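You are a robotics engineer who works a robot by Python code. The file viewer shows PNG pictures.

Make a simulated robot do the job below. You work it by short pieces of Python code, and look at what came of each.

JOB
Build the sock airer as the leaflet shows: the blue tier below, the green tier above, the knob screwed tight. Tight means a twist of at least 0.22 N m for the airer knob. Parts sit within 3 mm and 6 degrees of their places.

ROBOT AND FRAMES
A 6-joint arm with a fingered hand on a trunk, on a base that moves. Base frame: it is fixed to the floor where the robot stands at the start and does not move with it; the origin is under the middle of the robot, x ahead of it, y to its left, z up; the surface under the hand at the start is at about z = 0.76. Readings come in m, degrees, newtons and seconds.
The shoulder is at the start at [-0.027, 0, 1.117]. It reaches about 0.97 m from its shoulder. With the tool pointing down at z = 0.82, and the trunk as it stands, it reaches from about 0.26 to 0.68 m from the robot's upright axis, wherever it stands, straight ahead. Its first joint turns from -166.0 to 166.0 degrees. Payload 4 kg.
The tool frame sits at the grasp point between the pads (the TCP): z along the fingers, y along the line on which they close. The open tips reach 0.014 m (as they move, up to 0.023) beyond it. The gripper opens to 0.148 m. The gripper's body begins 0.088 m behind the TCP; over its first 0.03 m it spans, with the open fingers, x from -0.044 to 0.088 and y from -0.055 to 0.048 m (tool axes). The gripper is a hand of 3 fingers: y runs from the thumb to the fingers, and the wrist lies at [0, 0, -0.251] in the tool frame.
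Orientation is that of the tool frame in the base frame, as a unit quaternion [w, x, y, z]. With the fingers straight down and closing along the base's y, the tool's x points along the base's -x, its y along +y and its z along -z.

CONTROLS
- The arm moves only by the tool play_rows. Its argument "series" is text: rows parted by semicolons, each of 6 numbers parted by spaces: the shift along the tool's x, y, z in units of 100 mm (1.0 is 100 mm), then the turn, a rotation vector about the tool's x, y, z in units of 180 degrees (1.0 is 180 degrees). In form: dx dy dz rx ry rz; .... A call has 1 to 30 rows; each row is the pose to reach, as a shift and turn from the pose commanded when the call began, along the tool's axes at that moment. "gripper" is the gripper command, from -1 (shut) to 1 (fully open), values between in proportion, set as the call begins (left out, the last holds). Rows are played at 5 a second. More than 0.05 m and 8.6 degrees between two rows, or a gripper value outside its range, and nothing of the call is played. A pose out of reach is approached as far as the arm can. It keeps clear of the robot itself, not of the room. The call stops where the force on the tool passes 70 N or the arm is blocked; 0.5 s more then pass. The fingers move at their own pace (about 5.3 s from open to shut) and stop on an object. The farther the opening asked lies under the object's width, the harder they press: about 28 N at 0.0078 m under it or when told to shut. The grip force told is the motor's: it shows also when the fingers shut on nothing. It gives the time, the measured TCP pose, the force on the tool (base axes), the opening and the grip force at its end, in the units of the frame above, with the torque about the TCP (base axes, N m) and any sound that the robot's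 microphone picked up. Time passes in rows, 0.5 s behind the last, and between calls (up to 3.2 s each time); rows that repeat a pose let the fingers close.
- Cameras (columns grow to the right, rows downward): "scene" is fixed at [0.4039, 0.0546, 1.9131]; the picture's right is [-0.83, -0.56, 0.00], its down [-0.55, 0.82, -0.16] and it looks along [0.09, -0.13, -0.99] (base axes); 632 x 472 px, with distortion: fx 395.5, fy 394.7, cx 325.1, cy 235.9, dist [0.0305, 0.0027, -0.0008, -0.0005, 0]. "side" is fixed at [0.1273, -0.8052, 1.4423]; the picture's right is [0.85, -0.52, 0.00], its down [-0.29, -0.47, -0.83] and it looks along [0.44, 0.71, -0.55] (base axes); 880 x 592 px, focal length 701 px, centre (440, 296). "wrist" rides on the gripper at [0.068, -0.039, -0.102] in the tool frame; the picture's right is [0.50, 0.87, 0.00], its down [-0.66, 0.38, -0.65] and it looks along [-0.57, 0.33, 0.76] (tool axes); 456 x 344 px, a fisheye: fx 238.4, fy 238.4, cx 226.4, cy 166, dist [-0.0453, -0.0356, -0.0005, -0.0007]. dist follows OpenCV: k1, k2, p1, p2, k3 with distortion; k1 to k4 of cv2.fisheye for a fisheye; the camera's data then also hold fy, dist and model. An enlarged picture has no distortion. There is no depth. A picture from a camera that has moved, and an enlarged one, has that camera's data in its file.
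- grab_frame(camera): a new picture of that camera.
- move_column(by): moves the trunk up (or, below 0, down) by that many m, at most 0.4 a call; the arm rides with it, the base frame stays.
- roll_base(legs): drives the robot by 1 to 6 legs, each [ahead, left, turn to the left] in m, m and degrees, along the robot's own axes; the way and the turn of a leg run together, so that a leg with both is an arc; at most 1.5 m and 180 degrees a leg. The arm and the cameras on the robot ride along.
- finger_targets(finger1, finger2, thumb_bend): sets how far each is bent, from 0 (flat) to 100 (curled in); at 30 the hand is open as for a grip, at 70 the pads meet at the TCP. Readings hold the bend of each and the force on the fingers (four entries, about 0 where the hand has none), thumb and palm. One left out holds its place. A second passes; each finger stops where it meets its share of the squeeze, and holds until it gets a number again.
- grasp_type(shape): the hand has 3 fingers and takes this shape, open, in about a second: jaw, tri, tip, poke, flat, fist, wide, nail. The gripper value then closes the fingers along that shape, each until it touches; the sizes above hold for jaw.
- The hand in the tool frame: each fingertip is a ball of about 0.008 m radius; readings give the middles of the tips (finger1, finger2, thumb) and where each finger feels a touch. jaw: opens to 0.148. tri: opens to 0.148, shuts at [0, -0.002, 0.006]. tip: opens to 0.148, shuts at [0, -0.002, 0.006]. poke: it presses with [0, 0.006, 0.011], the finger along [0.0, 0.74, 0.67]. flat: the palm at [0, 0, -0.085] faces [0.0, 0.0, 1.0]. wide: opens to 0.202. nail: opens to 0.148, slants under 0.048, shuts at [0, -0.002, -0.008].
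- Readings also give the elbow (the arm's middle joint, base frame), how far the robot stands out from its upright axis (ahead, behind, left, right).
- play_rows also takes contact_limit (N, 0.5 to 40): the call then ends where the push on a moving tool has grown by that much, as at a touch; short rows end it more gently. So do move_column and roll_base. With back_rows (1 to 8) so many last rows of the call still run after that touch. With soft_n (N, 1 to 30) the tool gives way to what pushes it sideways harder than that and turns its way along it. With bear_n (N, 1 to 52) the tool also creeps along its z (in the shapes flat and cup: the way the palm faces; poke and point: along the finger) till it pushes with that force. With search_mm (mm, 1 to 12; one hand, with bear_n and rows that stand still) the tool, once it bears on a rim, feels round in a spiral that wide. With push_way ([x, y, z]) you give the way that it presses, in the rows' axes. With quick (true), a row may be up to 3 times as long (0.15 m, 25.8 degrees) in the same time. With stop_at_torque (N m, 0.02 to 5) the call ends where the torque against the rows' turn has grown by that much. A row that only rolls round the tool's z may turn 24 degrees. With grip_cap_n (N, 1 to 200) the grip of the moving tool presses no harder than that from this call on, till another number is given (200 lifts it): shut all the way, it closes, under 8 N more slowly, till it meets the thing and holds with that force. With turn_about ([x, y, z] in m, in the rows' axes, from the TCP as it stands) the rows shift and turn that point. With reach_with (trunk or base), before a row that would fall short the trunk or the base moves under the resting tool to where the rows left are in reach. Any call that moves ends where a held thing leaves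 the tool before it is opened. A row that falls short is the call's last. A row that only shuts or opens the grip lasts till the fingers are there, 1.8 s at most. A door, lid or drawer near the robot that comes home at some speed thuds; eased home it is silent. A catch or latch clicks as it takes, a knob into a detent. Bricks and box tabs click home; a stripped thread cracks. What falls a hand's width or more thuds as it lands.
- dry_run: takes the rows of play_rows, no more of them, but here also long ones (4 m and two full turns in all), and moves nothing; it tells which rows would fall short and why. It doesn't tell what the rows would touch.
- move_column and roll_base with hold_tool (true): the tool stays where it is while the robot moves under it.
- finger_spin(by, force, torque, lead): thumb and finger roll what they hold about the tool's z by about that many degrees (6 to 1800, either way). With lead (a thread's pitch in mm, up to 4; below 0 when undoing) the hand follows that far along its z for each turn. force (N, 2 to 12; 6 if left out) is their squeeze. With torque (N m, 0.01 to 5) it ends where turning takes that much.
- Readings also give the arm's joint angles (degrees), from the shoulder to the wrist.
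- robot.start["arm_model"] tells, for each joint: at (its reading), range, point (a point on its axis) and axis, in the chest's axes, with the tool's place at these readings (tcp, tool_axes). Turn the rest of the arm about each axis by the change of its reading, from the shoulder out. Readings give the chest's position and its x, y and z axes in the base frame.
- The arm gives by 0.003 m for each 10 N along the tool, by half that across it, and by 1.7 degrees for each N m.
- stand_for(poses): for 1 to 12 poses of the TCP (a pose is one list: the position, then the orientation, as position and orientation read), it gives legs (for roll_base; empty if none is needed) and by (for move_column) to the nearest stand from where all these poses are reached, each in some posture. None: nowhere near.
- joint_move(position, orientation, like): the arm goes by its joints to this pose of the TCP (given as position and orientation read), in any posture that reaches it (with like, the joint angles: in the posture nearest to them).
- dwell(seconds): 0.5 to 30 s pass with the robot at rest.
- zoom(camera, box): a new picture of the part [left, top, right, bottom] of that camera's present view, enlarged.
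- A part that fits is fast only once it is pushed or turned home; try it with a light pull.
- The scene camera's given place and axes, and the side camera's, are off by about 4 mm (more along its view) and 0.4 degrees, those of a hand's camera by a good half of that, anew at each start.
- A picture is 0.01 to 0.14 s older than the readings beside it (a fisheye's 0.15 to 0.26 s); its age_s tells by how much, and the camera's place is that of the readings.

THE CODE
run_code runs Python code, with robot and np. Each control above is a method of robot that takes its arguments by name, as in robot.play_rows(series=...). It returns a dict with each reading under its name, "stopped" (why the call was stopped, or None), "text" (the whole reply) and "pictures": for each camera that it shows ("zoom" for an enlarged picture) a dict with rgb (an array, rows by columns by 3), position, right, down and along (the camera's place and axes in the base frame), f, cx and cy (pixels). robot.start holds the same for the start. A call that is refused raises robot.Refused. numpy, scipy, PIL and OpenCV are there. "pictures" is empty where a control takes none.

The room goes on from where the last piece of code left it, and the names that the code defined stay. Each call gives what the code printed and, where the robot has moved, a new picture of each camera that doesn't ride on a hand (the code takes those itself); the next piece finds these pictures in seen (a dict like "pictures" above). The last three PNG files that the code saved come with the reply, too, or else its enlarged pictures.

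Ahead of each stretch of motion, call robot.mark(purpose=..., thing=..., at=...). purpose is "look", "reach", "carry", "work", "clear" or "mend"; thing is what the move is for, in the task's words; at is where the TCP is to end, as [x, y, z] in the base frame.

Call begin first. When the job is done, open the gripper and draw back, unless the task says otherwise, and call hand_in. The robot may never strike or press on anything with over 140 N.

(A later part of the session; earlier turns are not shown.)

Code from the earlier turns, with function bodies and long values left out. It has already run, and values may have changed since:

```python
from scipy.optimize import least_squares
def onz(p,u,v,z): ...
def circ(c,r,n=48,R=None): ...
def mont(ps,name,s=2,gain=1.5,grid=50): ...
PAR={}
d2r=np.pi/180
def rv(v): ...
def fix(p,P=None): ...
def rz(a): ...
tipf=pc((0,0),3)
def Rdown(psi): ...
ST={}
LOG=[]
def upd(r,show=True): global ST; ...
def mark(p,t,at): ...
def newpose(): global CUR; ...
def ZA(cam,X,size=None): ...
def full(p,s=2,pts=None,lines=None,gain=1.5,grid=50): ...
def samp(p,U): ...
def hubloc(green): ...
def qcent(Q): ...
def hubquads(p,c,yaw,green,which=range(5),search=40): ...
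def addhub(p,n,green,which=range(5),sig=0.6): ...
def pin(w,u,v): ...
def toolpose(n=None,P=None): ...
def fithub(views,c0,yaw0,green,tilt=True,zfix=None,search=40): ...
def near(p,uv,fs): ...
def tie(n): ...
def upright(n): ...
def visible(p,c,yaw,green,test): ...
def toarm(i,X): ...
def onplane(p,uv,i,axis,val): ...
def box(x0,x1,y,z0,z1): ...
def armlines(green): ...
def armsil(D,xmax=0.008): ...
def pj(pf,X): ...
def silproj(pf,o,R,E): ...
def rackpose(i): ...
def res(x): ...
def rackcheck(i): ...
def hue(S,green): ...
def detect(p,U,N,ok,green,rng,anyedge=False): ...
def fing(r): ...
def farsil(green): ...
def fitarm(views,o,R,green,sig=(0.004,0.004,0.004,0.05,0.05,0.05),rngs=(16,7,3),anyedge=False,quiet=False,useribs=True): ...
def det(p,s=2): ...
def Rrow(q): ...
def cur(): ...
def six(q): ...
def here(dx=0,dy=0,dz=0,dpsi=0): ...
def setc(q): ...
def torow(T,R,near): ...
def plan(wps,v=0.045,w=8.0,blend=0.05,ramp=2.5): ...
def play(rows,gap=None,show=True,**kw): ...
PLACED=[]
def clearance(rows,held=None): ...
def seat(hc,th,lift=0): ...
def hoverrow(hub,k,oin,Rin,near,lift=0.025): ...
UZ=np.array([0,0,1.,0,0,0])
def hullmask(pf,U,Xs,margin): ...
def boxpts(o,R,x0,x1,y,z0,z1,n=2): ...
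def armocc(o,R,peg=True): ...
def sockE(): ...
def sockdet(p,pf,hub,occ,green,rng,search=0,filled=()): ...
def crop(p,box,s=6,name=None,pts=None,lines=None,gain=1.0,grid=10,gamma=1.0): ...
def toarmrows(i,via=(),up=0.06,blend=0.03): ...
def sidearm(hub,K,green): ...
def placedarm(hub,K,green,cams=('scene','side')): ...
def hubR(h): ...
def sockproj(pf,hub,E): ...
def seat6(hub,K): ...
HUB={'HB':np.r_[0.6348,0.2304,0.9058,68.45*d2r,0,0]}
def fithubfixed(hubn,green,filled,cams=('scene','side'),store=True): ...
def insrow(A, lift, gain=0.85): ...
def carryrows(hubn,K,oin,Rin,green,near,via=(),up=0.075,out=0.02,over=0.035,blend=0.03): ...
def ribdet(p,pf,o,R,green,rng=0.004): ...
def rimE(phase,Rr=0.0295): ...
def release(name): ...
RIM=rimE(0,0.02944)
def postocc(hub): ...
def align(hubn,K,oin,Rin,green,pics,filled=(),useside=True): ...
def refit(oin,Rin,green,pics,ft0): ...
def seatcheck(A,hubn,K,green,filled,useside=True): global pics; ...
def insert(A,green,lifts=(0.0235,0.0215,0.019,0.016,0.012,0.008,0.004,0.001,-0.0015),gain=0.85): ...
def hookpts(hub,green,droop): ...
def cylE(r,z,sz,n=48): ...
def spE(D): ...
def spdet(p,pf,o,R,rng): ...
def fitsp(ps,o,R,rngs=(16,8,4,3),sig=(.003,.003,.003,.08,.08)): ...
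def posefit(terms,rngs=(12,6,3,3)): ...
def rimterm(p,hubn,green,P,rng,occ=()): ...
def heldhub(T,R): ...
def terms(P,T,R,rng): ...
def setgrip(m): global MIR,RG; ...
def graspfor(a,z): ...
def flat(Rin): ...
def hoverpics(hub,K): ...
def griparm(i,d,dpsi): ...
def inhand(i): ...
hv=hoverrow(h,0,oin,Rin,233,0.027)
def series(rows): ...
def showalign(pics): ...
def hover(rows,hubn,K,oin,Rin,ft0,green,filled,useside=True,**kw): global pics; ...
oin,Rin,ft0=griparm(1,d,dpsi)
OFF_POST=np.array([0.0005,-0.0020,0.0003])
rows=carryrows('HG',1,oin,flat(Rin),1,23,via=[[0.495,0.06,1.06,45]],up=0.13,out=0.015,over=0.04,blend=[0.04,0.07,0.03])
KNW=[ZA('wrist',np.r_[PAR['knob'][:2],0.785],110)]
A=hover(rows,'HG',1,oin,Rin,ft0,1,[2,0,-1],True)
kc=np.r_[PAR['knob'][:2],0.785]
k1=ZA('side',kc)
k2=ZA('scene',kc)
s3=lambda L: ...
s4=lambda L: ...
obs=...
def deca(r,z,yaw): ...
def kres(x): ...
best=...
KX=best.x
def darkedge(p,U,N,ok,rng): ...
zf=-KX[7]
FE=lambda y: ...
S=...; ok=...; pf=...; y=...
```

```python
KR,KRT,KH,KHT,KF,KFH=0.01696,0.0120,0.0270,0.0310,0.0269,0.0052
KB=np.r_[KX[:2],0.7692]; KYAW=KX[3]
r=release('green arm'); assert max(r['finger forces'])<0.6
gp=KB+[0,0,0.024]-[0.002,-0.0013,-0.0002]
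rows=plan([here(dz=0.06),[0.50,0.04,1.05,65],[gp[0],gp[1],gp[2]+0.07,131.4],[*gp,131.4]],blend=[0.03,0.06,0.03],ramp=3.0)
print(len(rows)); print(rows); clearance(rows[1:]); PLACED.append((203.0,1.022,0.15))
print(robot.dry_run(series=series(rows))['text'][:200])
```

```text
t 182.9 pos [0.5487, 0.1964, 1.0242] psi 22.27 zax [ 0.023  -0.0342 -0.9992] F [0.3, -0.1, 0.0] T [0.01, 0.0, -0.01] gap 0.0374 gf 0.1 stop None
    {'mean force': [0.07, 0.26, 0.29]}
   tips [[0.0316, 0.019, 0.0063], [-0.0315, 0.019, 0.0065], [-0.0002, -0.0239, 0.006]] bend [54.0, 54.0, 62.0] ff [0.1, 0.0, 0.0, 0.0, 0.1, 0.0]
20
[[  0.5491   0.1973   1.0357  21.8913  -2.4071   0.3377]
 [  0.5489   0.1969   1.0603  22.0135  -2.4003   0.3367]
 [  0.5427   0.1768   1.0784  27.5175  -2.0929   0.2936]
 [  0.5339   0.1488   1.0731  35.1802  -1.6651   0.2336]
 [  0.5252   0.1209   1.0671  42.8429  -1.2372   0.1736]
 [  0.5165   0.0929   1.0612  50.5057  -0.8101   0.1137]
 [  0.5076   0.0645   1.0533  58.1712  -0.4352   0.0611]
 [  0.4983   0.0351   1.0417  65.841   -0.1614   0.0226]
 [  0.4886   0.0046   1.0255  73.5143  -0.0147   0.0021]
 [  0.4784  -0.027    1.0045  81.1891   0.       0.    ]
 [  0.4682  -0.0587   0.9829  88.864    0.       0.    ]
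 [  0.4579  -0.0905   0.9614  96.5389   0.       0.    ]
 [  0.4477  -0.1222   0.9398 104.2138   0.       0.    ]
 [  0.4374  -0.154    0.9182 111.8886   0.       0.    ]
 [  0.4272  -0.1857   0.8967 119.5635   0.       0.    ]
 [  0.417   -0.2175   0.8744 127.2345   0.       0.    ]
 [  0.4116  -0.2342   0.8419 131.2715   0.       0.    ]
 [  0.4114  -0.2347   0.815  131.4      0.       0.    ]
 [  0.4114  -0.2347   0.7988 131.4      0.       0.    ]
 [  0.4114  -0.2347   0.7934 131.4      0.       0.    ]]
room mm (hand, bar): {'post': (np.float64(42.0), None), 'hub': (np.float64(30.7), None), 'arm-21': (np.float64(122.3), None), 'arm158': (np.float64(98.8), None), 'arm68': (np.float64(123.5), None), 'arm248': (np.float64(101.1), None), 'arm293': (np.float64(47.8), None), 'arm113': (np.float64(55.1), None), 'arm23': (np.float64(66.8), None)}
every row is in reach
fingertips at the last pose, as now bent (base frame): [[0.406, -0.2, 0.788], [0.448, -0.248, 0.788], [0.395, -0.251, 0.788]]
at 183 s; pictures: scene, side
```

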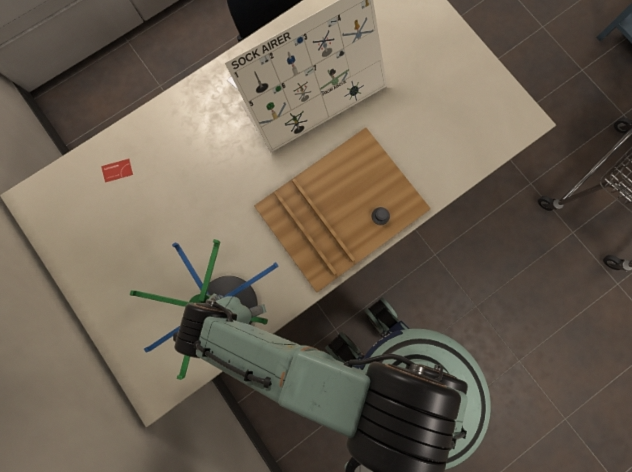

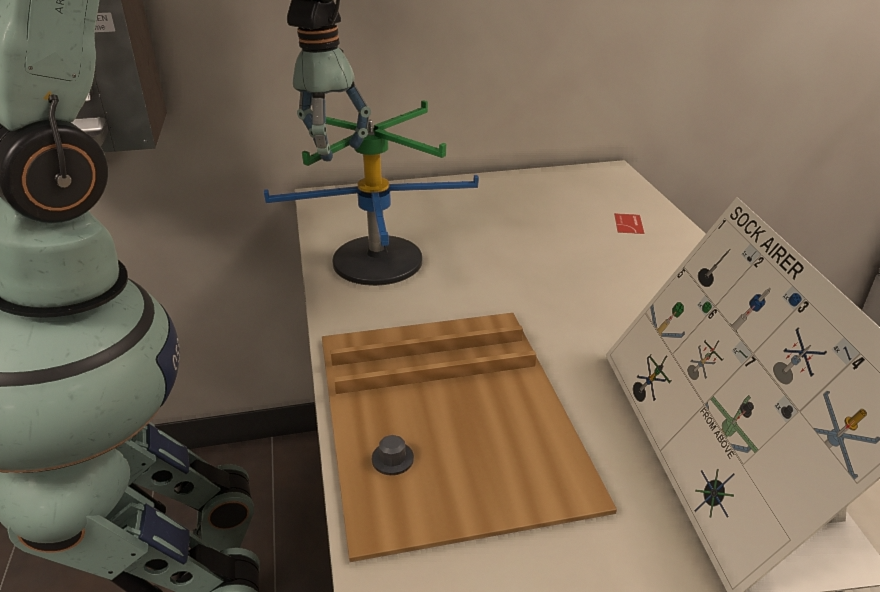

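```python
mark('reach','knob',gp)
r=play(rows,gap=0.052); assert not r['stopped']
r=upd(robot.dwell(seconds=0.5),False); fing(r)
w=newpose(); T,R=toolpose(); kw=ZA('wrist',KB+[0,0,0.012],130); ks=ZA('side',KB+[0,0,0.02])
def kmodel(o,Rk):
    cl=lambda V:np.vstack([V,V[:1]])
    return [o+V@Rk.T for V in (circ([0,0,0],KF),circ([0,0,KFH],KF),cl(deca(KR,KH,0)),cl(deca(KRT,KHT,0)))]
L=kmodel(KB,rz(KYAW))
mont([crop(kw,(0,0,456,456),2,lines=[pj(fix(kw),l) for l in L],gain=1.5,grid=0),crop(ks,(215,70,665,520),2,lines=[pj(fix(ks),l) for l in L],gain=1.5,grid=0)],'a.png')
hs=ZA('side',HUB['HG'][:3]); hc=ZA('scene',HUB['HG'][:3])
mont([crop(hs,(290,146,590,446),3,gain=1.6),crop(hc,(196,116,436,356),4,gain=1.6)],'b.png')
```

```text
t 187.2 pos [0.4126, -0.2372, 0.794] psi 131.48 zax [ 0.0006  0.0063 -1.    ] F [-0.6, 0.2, -0.7] T [-0.04, 0.0, 0.01] gap 0.0514 gf 0.0 stop None
    meas-cmd mm [ 1.203 -2.493  0.6  ] J [35.7, 37.8, 0.0, 116.3, 14.5, 20.1, -105.8] chest z 1.1211 ff [0.0, 0.0, 0.0, 0.0, 0.1, 0.0]
   tips [[0.0299, 0.0174, 0.006], [-0.0294, 0.0169, 0.0054], [0.0001, -0.0347, 0.0062]] bend [56.0, 56.0, 56.0] ff [0.0, 0.0, 0.0, 0.1, 0.0, 0.1]
at 188 s; pictures: scene, side, a.png, b.png
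```

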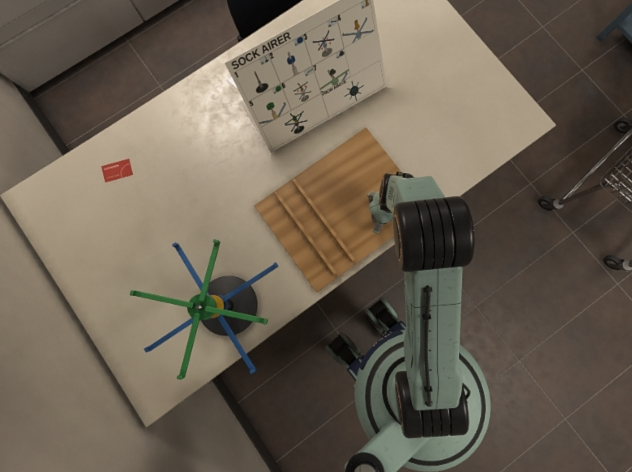

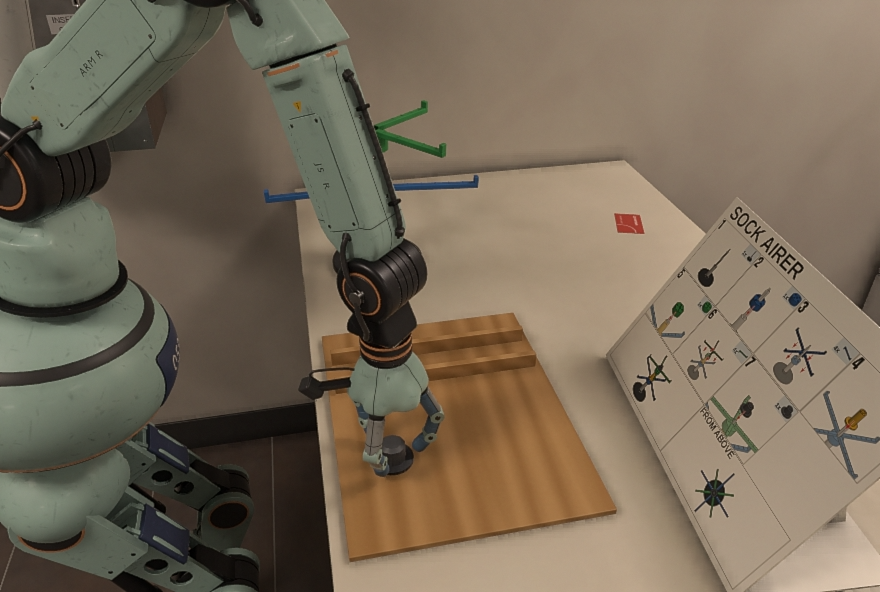

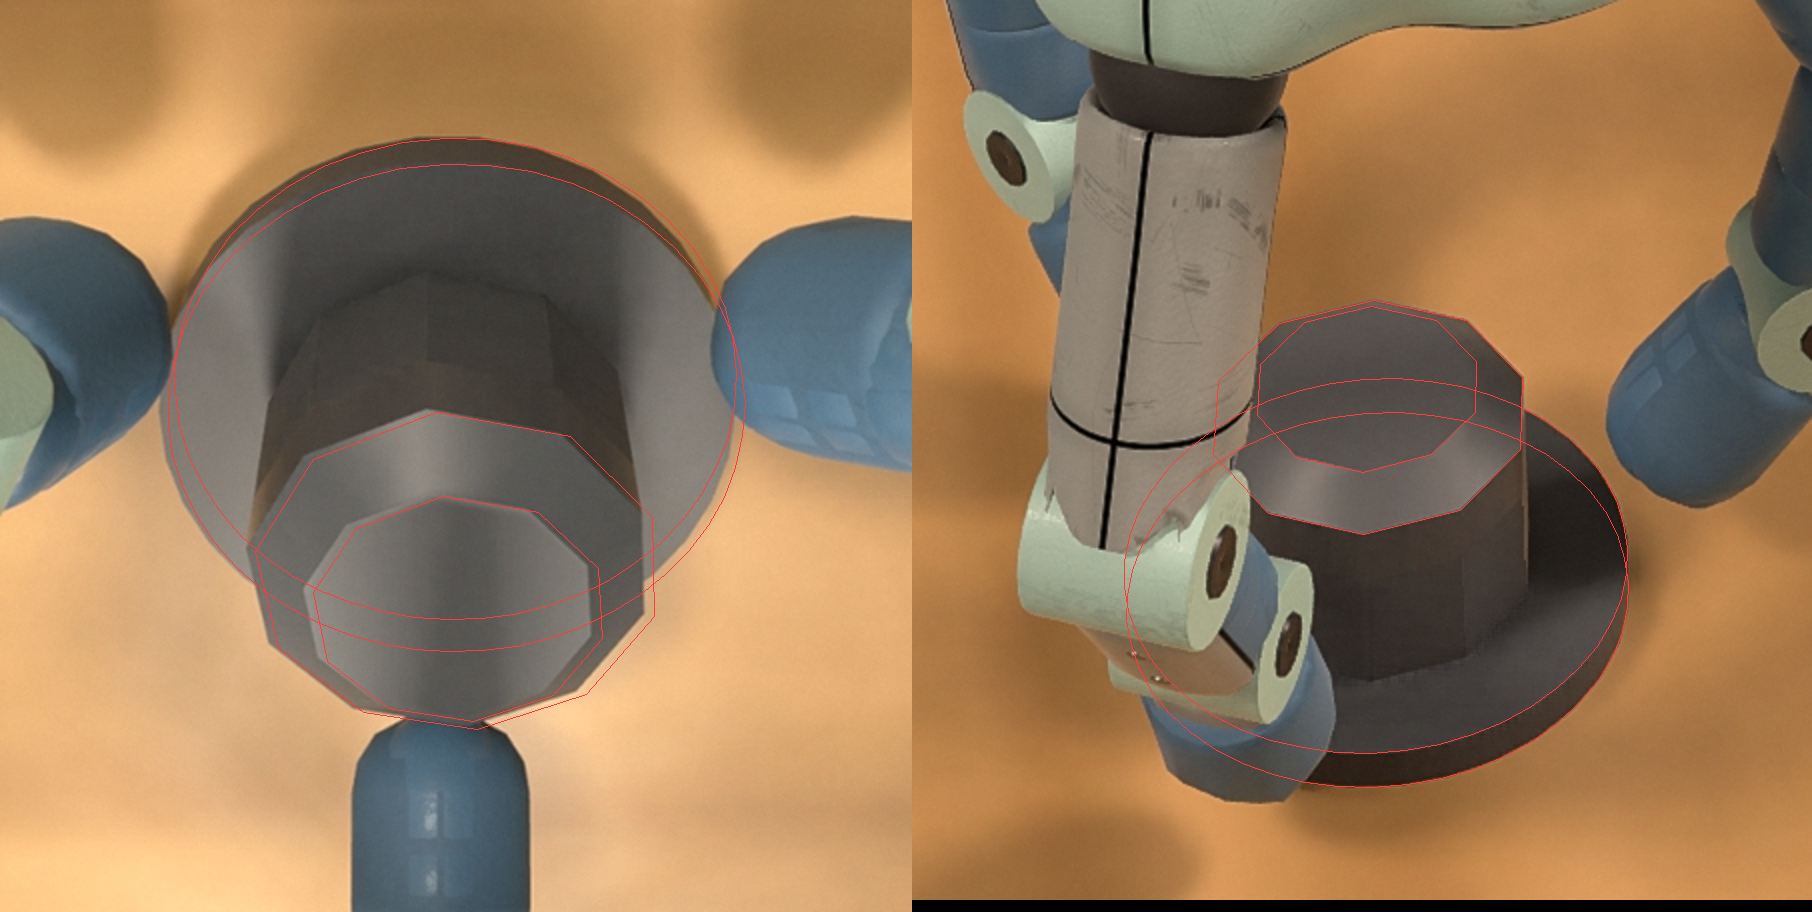

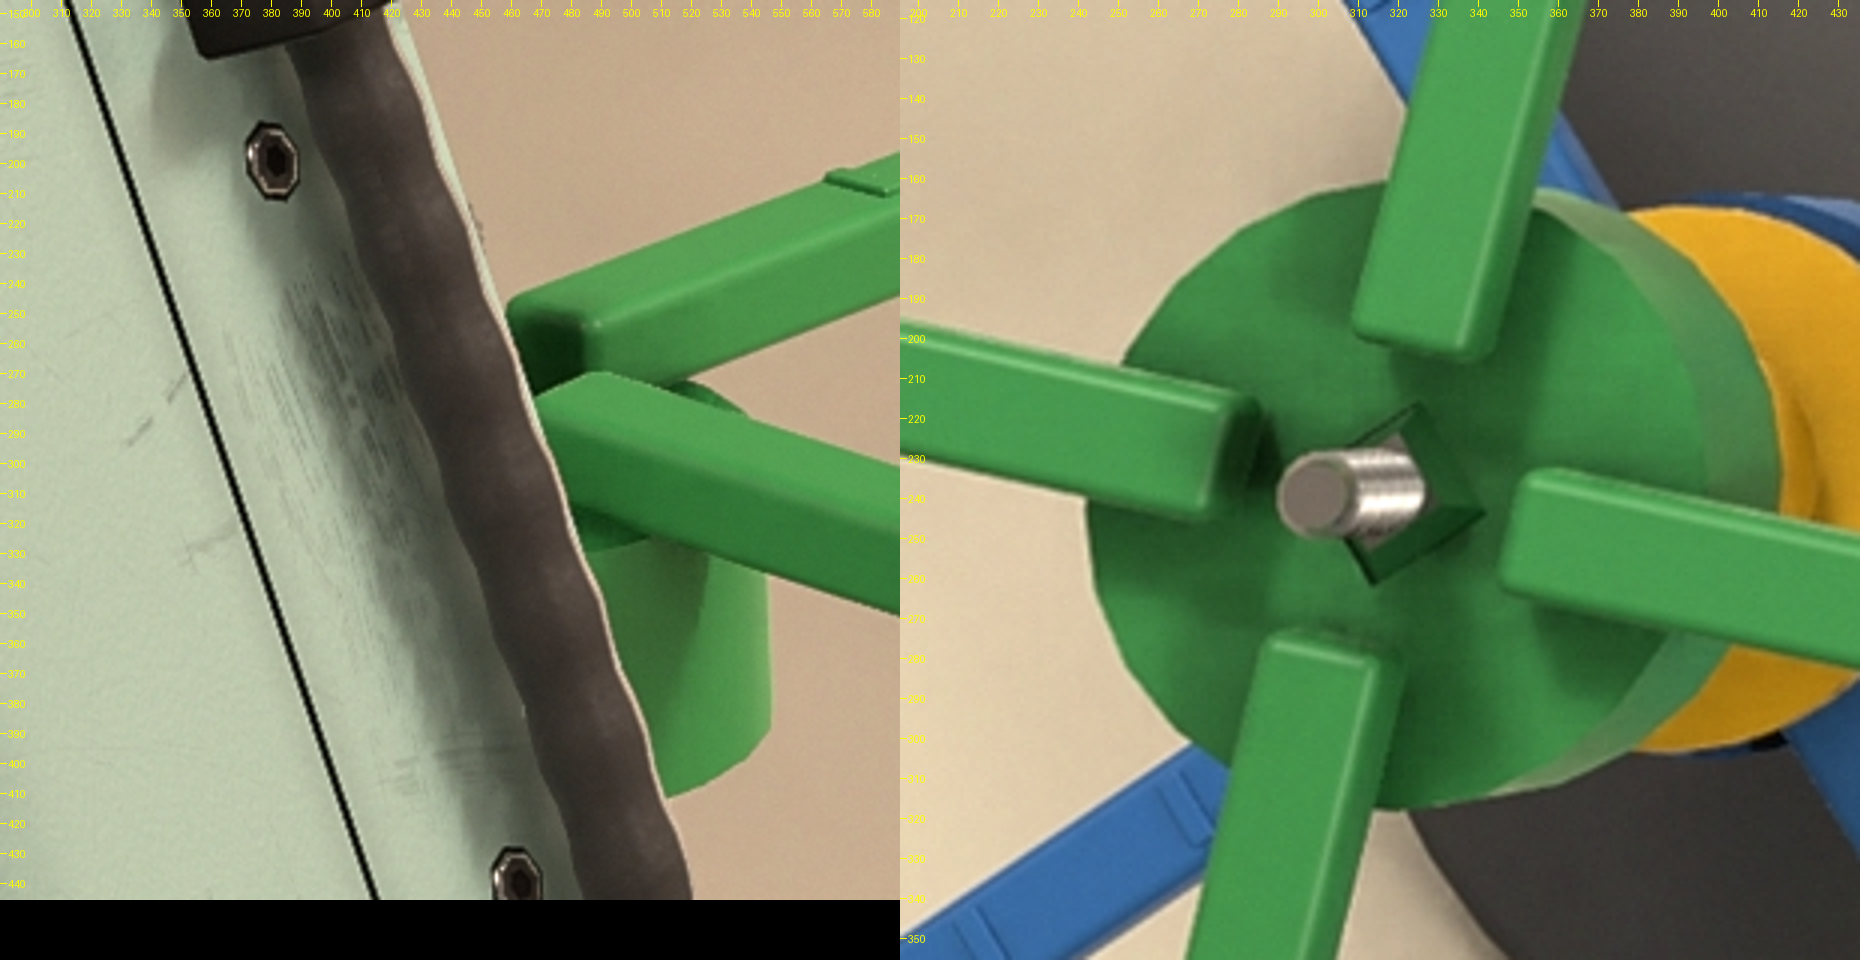

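```python
def anyedge(p,U,N,ok,rng,thr=1.5):
    H,W=p['rgb'].shape[:2]; ok=ok&(U[:,0]>4)&(U[:,0]<W-5)&(U[:,1]>4)&(U[:,1]<H-5); Tn=np.c_[-N[:,1],N[:,0]]
    off=np.arange(-rng-3,rng+3.01,0.25); S=np.mean([samp(p,(U+k*Tn)[:,None]+off[None,:,None]*N[:,None]) for k in (-2,-1,0,1,2)],0)
    g=np.linalg.norm(S[:,14:-10]-S[:,10:-14],axis=2); o=off[12:-12]; k=np.argmax(g,1); out=np.zeros(len(U))
    for i in range(len(U)):
        if g[i,k[i]]<thr or k[i] in(0,len(o)-1): ok[i]=False; continue
        sl=slice(max(k[i]-5,0),k[i]+6); wv=np.clip(g[i,sl]-0.6*g[i,k[i]],0,None); out[i]=o[sl]@wv/wv.sum()
    return U+out[:,None]*N,ok
def decE(r,z):
    V=deca(r,z,0); W=np.roll(V,-1,0); return np.vstack([np.c_[V+t*(W-V),W-V] for t in (.25,.5,.75)])
KDE=np.vstack([decE(KR,KH),decE(KRT,KHT)]); KFE=np.vstack([cylE(KF,KFH,1,60),cylE(KF,0,-1,60)])
def kproj(pf,o,Rk):
    X=o+KDE[:,:3]@Rk.T; U=pj(pf,X); t=pj(pf,X+0.01*KDE[:,3:]@Rk.T)-U; t/=np.linalg.norm(t,axis=1)[:,None]
    U2,N2,ok2=silproj(pf,o,Rk,KFE); return np.vstack([U,U2]),np.vstack([np.c_[-t[:,1],t[:,0]],N2]),np.r_[np.ones(len(U),bool),ok2]
def fingerocc(pf,X):
    """True where the sight line to X passes a finger"""
    T,R=toolpose(); C=[]
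    for tp in np.array(ST['fingertips']):
        u=np.r_[tp[:2],0]; rr=np.linalg.norm(u); u/=rr; K=np.array([tp,u*(rr+0.014)+[0,0,-0.013],u*(0.053+0.5*(rr-0.02))+[0,0,-0.043],u*0.04+[0,0,-0.088]])
        for a,b,ra,rb in zip(K[:-1],K[1:],(0.0095,0.0135,0.015),(0.0135,0.015,0.014)): C+=[np.r_[T+R@(a+t*(b-a)),ra+t*(rb-ra)] for t in np.linspace(0,1,8)]
    C=np.array(C); c=pf['position']; v=X-c; Ln=np.linalg.norm(v,axis=1); v/=Ln[:,None]; t=np.clip((C[:,:3]-c)@v.T,0,Ln)
    return (np.linalg.norm(c+t[...,None]*v-C[:,None,:3],axis=2)<C[:,3:]).any(0)
def kdet(p,pf,o,Rk,rng):
    U,N,ok=kproj(pf,o,Rk); n=len(KDE); X=o+np.vstack([KDE[:,:3],KFE[:,:3]])@Rk.T
    ok[n:]&=~hullmask(pf,U[n:],[o+np.vstack([deca(KR,KFH,0),deca(KR,KH,0),deca(KRT,KHT,0)])@Rk.T],4); ok&=~fingerocc(pf,X)
    ok[n//2:n]&=np.abs(((U[:n//2]-U[n//2:n])*N[n//2:n]).sum(1))>rng+2
    Q,ok=anyedge(p,U,N,ok,rng); p['_det']=Q[ok]; return ok,Q[ok],N[ok]
def knobfit(ps,o,Rk,rngs=(12,6,3,2),sig=(.003,.003,.003,.05,.05,.15),say=True):
    x=np.zeros(6); sig=np.array(sig); pv=np.array([0,0,0.018])
    def pose(x): R2=rv(x[3:])@Rk; return o+Rk@pv+x[:3]-R2@pv,R2
    F=[fix(p) for p in ps]
    for rng in rngs:
        D=[(pf,)+kdet(p,pf,*pose(x),rng) for p,pf in zip(ps,F)]
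        f=lambda x:[((kproj(pf,*pose(x))[0][ok]-Q)*N).sum(1)/0.5 for pf,ok,Q,N in D]
        x=least_squares(lambda x:np.r_[np.concatenate(f(x)),x/sig],x,x_scale=sig,loss='soft_l1' if rng>4 else 'cauchy').x
    for p,pf in zip(ps,F): p['_lines']=[pj(pf,l) for l in kmodel(*pose(x))]
    if say: print('  knob fit n/med px',[(len(v),round(float(np.median(np.abs(v)))*.5,2)) for v in f(x)],'d mm',x[:3]*1e3,'deg',x[3:]/d2r)
    return pose(x)
def kinhand(o,Rk):
    T,R=toolpose(); oi,Ri=R.T@(o-T),R.T@Rk; print('  in hand: bottom mm',oi*1e3,'grip-height centre',(oi+Ri@[0,0,oi[2]-0.006])*1e3,'tilt deg',Ri[:2,2]/d2r,'yaw %.1f'%(np.arctan2(Ri[1,0],Ri[0,0])/d2r)); return oi,Ri
o,Rk=knobfit([kw],KB,rz(KYAW)); oi0,Ri0=kinhand(o,Rk)
assert np.abs(oi0-[0,0,0.024]).max()<0.0025
r=play([cur()]*2,gap=0.0,grip_cap_n=20); fing(r)
w=newpose(); kw=ZA('wrist',KB+[0,0,0.012],130); o,Rk=knobfit([kw],o,Rk); koi,kRi=kinhand(o,Rk)
mont([crop(kw,(0,0,456,456),2,lines=kw['_lines'],pts=kw['_det'],gain=1.5,grid=0)],'a.png')
```

```text
knob fit n/med px [(89, 0.13)] d mm [-0.1306 -0.8403 -0.6204] deg [-0.0147 -0.0501 -0.2829]
  in hand: bottom mm [-0.5306  0.949  25.597 ] grip-height centre [-0.4891  1.0211  6.0002] tilt deg [0.1213 0.2109] yaw 144.3
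t 189.3 pos [0.4127, -0.2373, 0.7942] psi 131.48 zax [ 0.0016  0.0036 -1.    ] F [-0.2, 0.0, 0.4] T [0.0, -0.02, 0.05] gap 0.0276 gf 14.1 stop None
    {'mean force': [-0.18, -0.34, 0.24], 'touch': [[0.0147, 0.0088, 0.005], [-0.0151, 0.0096, 0.0047], [-0.0011, -0.0143, 0.0045]]}
    meas-cmd mm [ 1.303 -2.593  0.8  ] J [35.7, 37.7, 0.0, 116.3, 14.5, 20.1, -105.8] chest z 1.1211 ff [12.4, 12.5, 0.1, 0.0, 13.0, 0.0]
   tips [[0.0189, 0.0122, 0.0059], [-0.0201, 0.0113, 0.0066], [-0.0003, -0.0193, 0.006]] bend [62.0, 62.0, 63.0] ff [12.4, 12.5, 0.1, 0.0, 13.0, 0.0]
  knob fit n/med px [(69, 0.07)] d mm [0.6051 0.833  1.0742] deg [-1.4184  0.0914  1.5244]
  in hand: bottom mm [-0.6272  1.6425 24.4193] grip-height centre [-0.2605  2.0301  6.0077] tilt deg [1.1407 1.2057] yaw 142.7
at 189 s; pictures: scene, side, a.png
```

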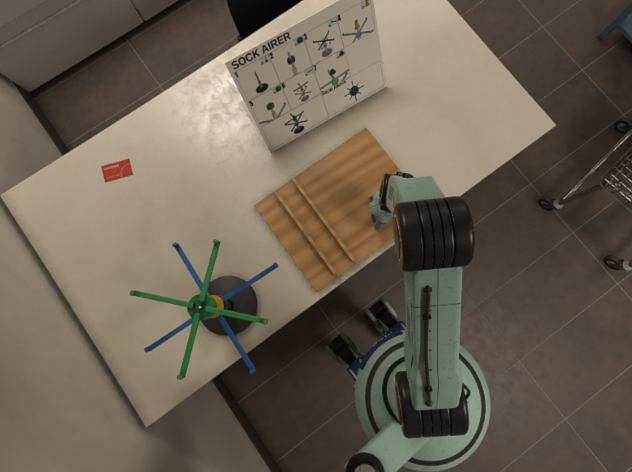

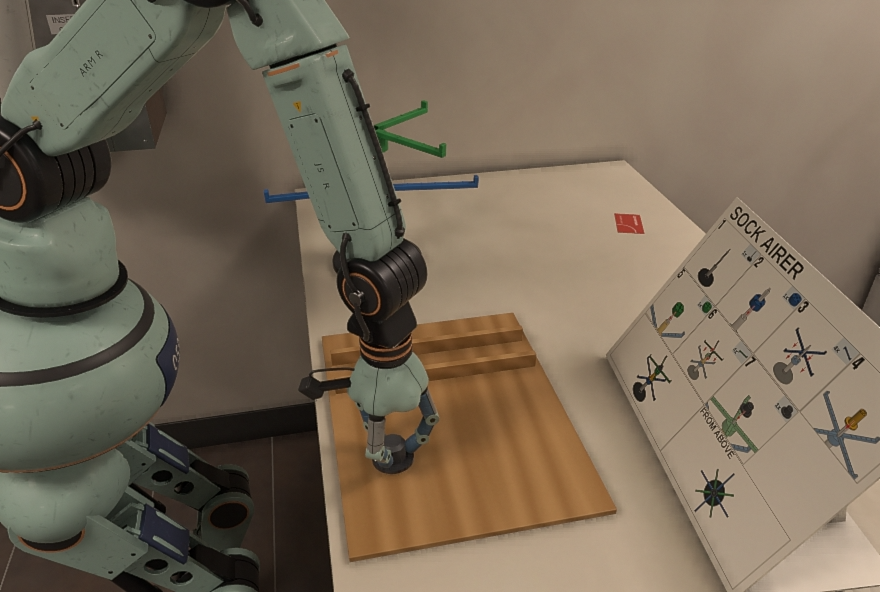

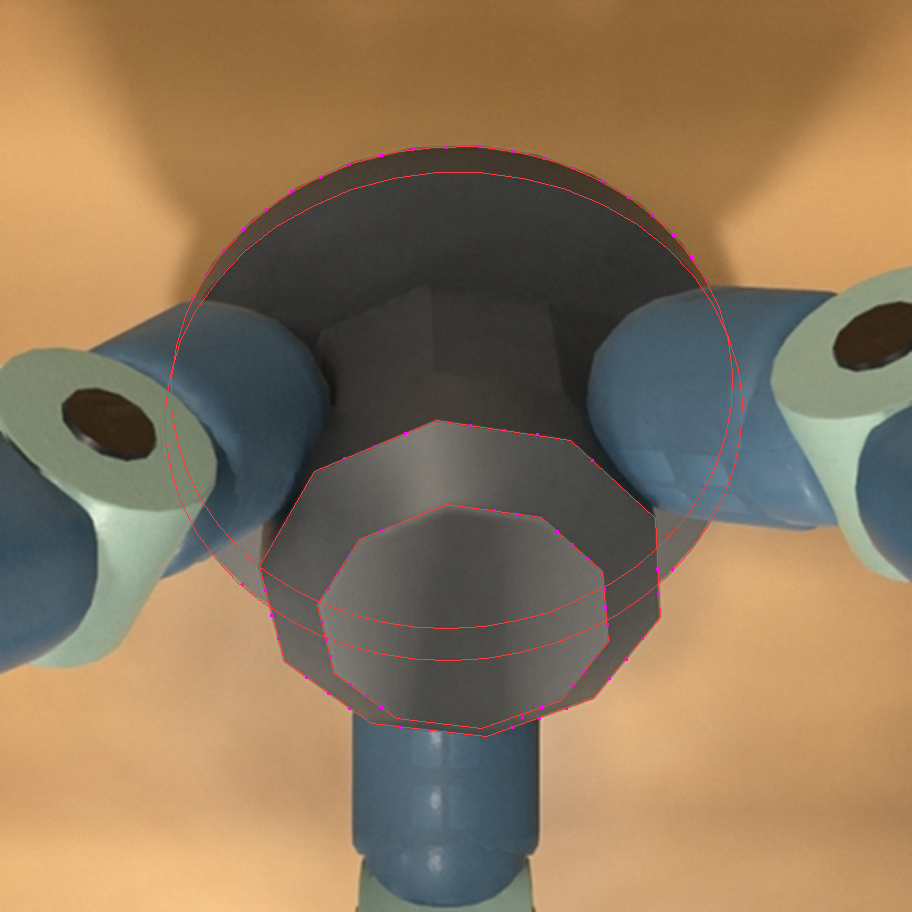

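```python
pf=fix(hc); tip=np.ravel(onz(pf,[299.6,239.4],1.036)); print('tip',tip)
hub=HUB['HG'].copy(); hub[2]=1.0121; hub[3]=112.6*d2r; hub[4:]=0
for rng in (4,2):
    occ=postocc(hub)+[boxpts(*seat6(hub,k),-0.048,0.05,0.006,0,-0.0097,6) for k in range(4)]
    U,N,ok=silproj(pf,hub[:3],hubR(hub),RIM); Q,ok=detect(hc,U,N,ok&~hullmask(pf,U,occ,3),1,rng)
    S=least_squares(lambda x:((silproj(pf,hub[:3]+[x[0],x[1],0],hubR(hub),RIM[ok])[0]-Q[ok])*N[ok]).sum(1),[0,0],x_scale=1e-3,loss='soft_l1'); hub[:2]+=S.x
print('hub',hub[:3]*1e3,ok.sum(),np.median(np.abs(S.fun)),'tip-hub mm',(tip-hub[:3])*1e3); HUB['HG']=hub; TIP=tip
def knobrow(o,psi,oi,Ri,off=0):
    """row that stands the held knob upright with its bottom at o"""
    Rt=Rdown(psi).as_matrix(); a=Rt@Ri[:,2]; Rt=rv(np.cross(a,[0,0,1]))@Rt; return torow(o-Rt@oi-off,Rt,psi)
OFF_POST=np.array([-0.0002,-0.0014,0.0003])
hv=knobrow(TIP+[0,0,0.011],268,koi,kRi,OFF_POST); print(hv)
rows=plan([here(dz=0.07),[0.52,0.0,1.07,205],hv+0.05*UZ,hv],blend=[0.03,0.08,0.03],ramp=3.0); print(len(rows)); print(rows)
Af=np.vstack([np.linspace(u,v,8) for u,v in zip(rows[:-1],rows[1:])]); near=np.linalg.norm(Af[:,:2]-TIP[:2],axis=1)
print('lowest knob bottom within 0.19 of the post, outside 0.01:',Af[(near<0.19)&(near>0.01),2].min()-0.025)
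print(robot.dry_run(series=series(rows))['text'][:200])
```

```text
Traceback (most recent call last):
  File "code97", line 1, in <module>
    pf=fix(hc); tip=np.ravel(onz(pf,[299.6,239.4],1.036)); print('tip',tip)
                             ~~~^^^^^^^^^^^^^^^^^^^^^^^^
TypeError: onz() missing 1 required positional argument: 'z'
at 189 s; pictures: none, as the robot has not moved
```

```python
pf=fix(hc); tip=np.ravel(onz(pf,299.6,239.4,1.036)); print('tip',tip)
hub=HUB['HG'].copy(); hub[2]=1.0121; hub[3]=112.6*d2r; hub[4:]=0
for rng in (4,2):
    occ=postocc(hub)+[boxpts(*seat6(hub,k),-0.048,0.05,0.006,0,-0.0097,6) for k in range(4)]
    U,N,ok=silproj(pf,hub[:3],hubR(hub),RIM); Q,ok=detect(hc,U,N,ok&~hullmask(pf,U,occ,3),1,rng)
    S=least_squares(lambda x:((silproj(pf,hub[:3]+[x[0],x[1],0],hubR(hub),RIM[ok])[0]-Q[ok])*N[ok]).sum(1),[0,0],x_scale=1e-3,loss='soft_l1'); hub[:2]+=S.x
print('hub',hub[:3]*1e3,ok.sum(),np.median(np.abs(S.fun)),'tip-hub mm',(tip-hub[:3])*1e3); HUB['HG']=hub; TIP=tip
def knobrow(o,psi,oi,Ri,off=0):
    """row that stands the held knob upright with its bottom at o"""
    Rt=Rdown(psi).as_matrix(); a=Rt@Ri[:,2]; Rt=rv(np.cross(a,[0,0,1]))@Rt; return torow(o-Rt@oi-off,Rt,psi)
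OFF_POST=np.array([-0.0002,-0.0014,0.0003])
hv=knobrow(TIP+[0,0,0.011],268,koi,kRi,OFF_POST); print(hv)
rows=plan([here(dz=0.07),[0.52,0.0,1.07,205],hv+0.05*UZ,hv],blend=[0.03,0.08,0.03],ramp=3.0); print(len(rows)); print(rows)
Af=np.vstack([np.linspace(u,v,8) for u,v in zip(rows[:-1],rows[1:])]); near=np.linalg.norm(Af[:,:2]-TIP[:2],axis=1)
print('lowest knob bottom within 0.19 of the post, outside 0.01:',Af[(near<0.19)&(near>0.01),2].min()-0.025)
print(robot.dry_run(series=series(rows))['text'][:200])
```

```text
tip [0.6353 0.2287 1.036 ]
hub [ 635.3271  229.015  1012.1   ] 61 0.14144414392062366 tip-hub mm [ 0.015  -0.3351 23.9   ]
[  0.6377   0.2299   1.0711 268.      -1.2057   1.1407]
23
[[  0.4114  -0.2347   0.8059 131.4      0.       0.    ]
 [  0.4114  -0.2347   0.831  131.4      0.       0.    ]
 [  0.4153  -0.2262   0.8667 134.0523   0.       0.    ]
 [  0.4267  -0.2016   0.8925 141.7726   0.       0.    ]
 [  0.4382  -0.1768   0.9144 149.562    0.       0.    ]
 [  0.4497  -0.1519   0.9362 157.3514   0.       0.    ]
 [  0.4612  -0.1271   0.9581 165.1408   0.       0.    ]
 [  0.4727  -0.1023   0.98   172.9302   0.       0.    ]
 [  0.4842  -0.0774   1.0018 180.7196   0.       0.    ]
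 [  0.4957  -0.0526   1.0237 188.509   -0.0006   0.0005]
 [  0.5076  -0.0272   1.0431 196.2983  -0.0235   0.0222]
 [  0.5203  -0.001    1.0591 204.0874  -0.0797   0.0754]
 [  0.5336   0.0259   1.0718 211.8758  -0.1675   0.1584]
 [  0.5475   0.0536   1.0814 219.6635  -0.2854   0.27  ]
 [  0.5619   0.0819   1.0882 227.4504  -0.4297   0.4065]
 [  0.5765   0.1103   1.0945 235.2371  -0.5787   0.5475]
 [  0.591    0.1387   1.1008 243.0238  -0.7277   0.6885]
 [  0.6056   0.1671   1.1071 250.8105  -0.8767   0.8295]
 [  0.6201   0.1956   1.1135 258.5972  -1.0258   0.9705]
 [  0.6329   0.2204   1.115  265.4106  -1.1562   1.0938]
 [  0.6377   0.2299   1.093  268.      -1.2057   1.1407]
 [  0.6377   0.2299   1.0766 268.      -1.2057   1.1407]
 [  0.6377   0.2299   1.0711 268.      -1.2057   1.1407]]
lowest knob bottom within 0.19 of the post, outside 0.01: 1.0583378772179115
every row is in reach
fingertips at the last pose, as now bent (base frame): [[0.625, 0.21, 1.066], [0.627, 0.249, 1.065], [0.658, 0.228, 1.065]]
at 189 s; pictures: scene, side
```

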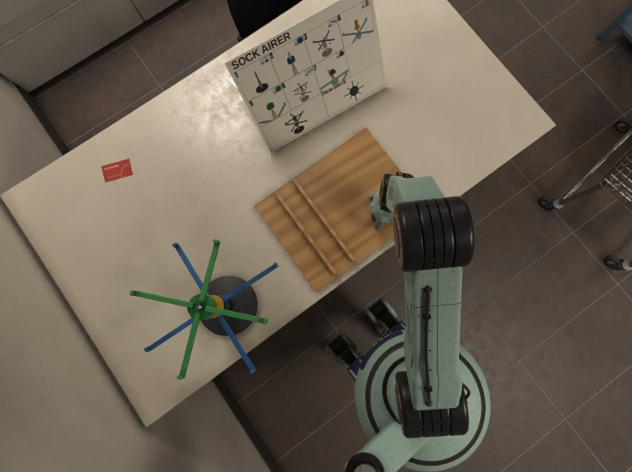

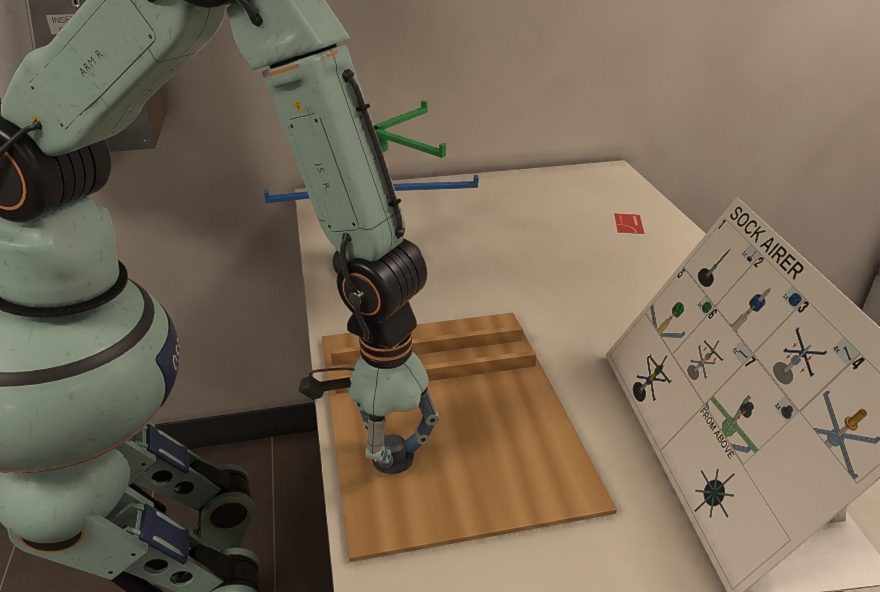

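```python
mark('carry','knob',hv[:3]-[0,0,0.014])
r=play(rows); assert not r['stopped']
r=upd(robot.dwell(seconds=0.5)); fing(r)
def knobpics():
    w=newpose(); T,R=toolpose(); return ZA('wrist',T+R@[0.0,0,0.016],130),ZA('wrist',HUB['HG'][:3]+R@[0.012,-0.007,0],130),ZA('side',TIP+[0,0,0.012])
kw,kh,ks=knobpics(); T,R=toolpose()
o,Rk=knobfit([kw],T+R@koi,R@kRi); koi,kRi=kinhand(o,Rk)
print('knob - tip (readings) mm',(o-TIP)*1e3)
L=kmodel(o,Rk)+[circ(TIP,0.003)]
mont([crop(kw,(0,0,456,456),2,lines=kw['_lines'],pts=kw['_det'],gain=1.5,grid=0),crop(kh,(0,0,456,456),2,lines=[pj(fix(kh),circ(HUB['HG'][:3],0.029))],gain=1.5,grid=0)],'a.png')
mont([crop(ks,(290,146,590,446),3,gain=1.6,grid=0),crop(ks,(290,146,590,446),3,lines=[pj(fix(ks),l) for l in L],gain=1.6)],'b.png')
```

```text
t 194.4 pos [0.6377, 0.2291, 1.0701] psi -91.93 zax [-0.0244 -0.0208 -0.9995] F [-0.7, -0.3, -0.3] T [0.02, -0.04, -0.03] gap 0.0292 gf 14.4 stop None
    {'touch': [[0.0146, 0.0089, 0.0047], [-0.0147, 0.0093, 0.0048], [-0.0012, -0.015, 0.0041]]}
    meas-cmd mm [ 0.0081 -0.7634 -0.9869] J [-31.3, 18.3, 0.0, 90.8, -5.5, 65.8, -159.8] chest z 1.1211 ff [13.2, 13.6, 0.0, 0.0, 13.1, 0.0]
t 194.9 pos [0.6378, 0.229, 1.0703] psi -91.93 zax [-0.0244 -0.0208 -0.9995] F [-0.3, -0.3, 0.4] T [0.02, 0.0, -0.02] gap 0.0292 gf 14.0 stop None
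    {'mean force': [0.29, -0.08, -0.26], 'touch': [[0.016, 0.0094, 0.0048], [-0.0161, 0.0091, 0.0049], [-0.0007, -0.0147, 0.0037]]}
   tips [[0.019, 0.0106, 0.0049], [-0.0204, 0.0113, 0.005], [0.0004, -0.0198, 0.0051]] bend [63.0, 62.0, 63.0] ff [13.2, 13.6, 0.1, 0.1, 13.2, 0.0]
  knob fit n/med px [(66, 0.17)] d mm [0.4806 0.0694 0.5684] deg [-0.106  -0.0571  0.0855]
  in hand: bottom mm [-0.6669  1.1595 23.8376] grip-height centre [-0.3442  1.5539  6.0073] tilt deg [1.0365 1.267 ] yaw 142.7
knob - tip (readings) mm [ 0.1474 -0.6869 11.6586]
at 195 s; pictures: scene, side, a.png, b.png
```

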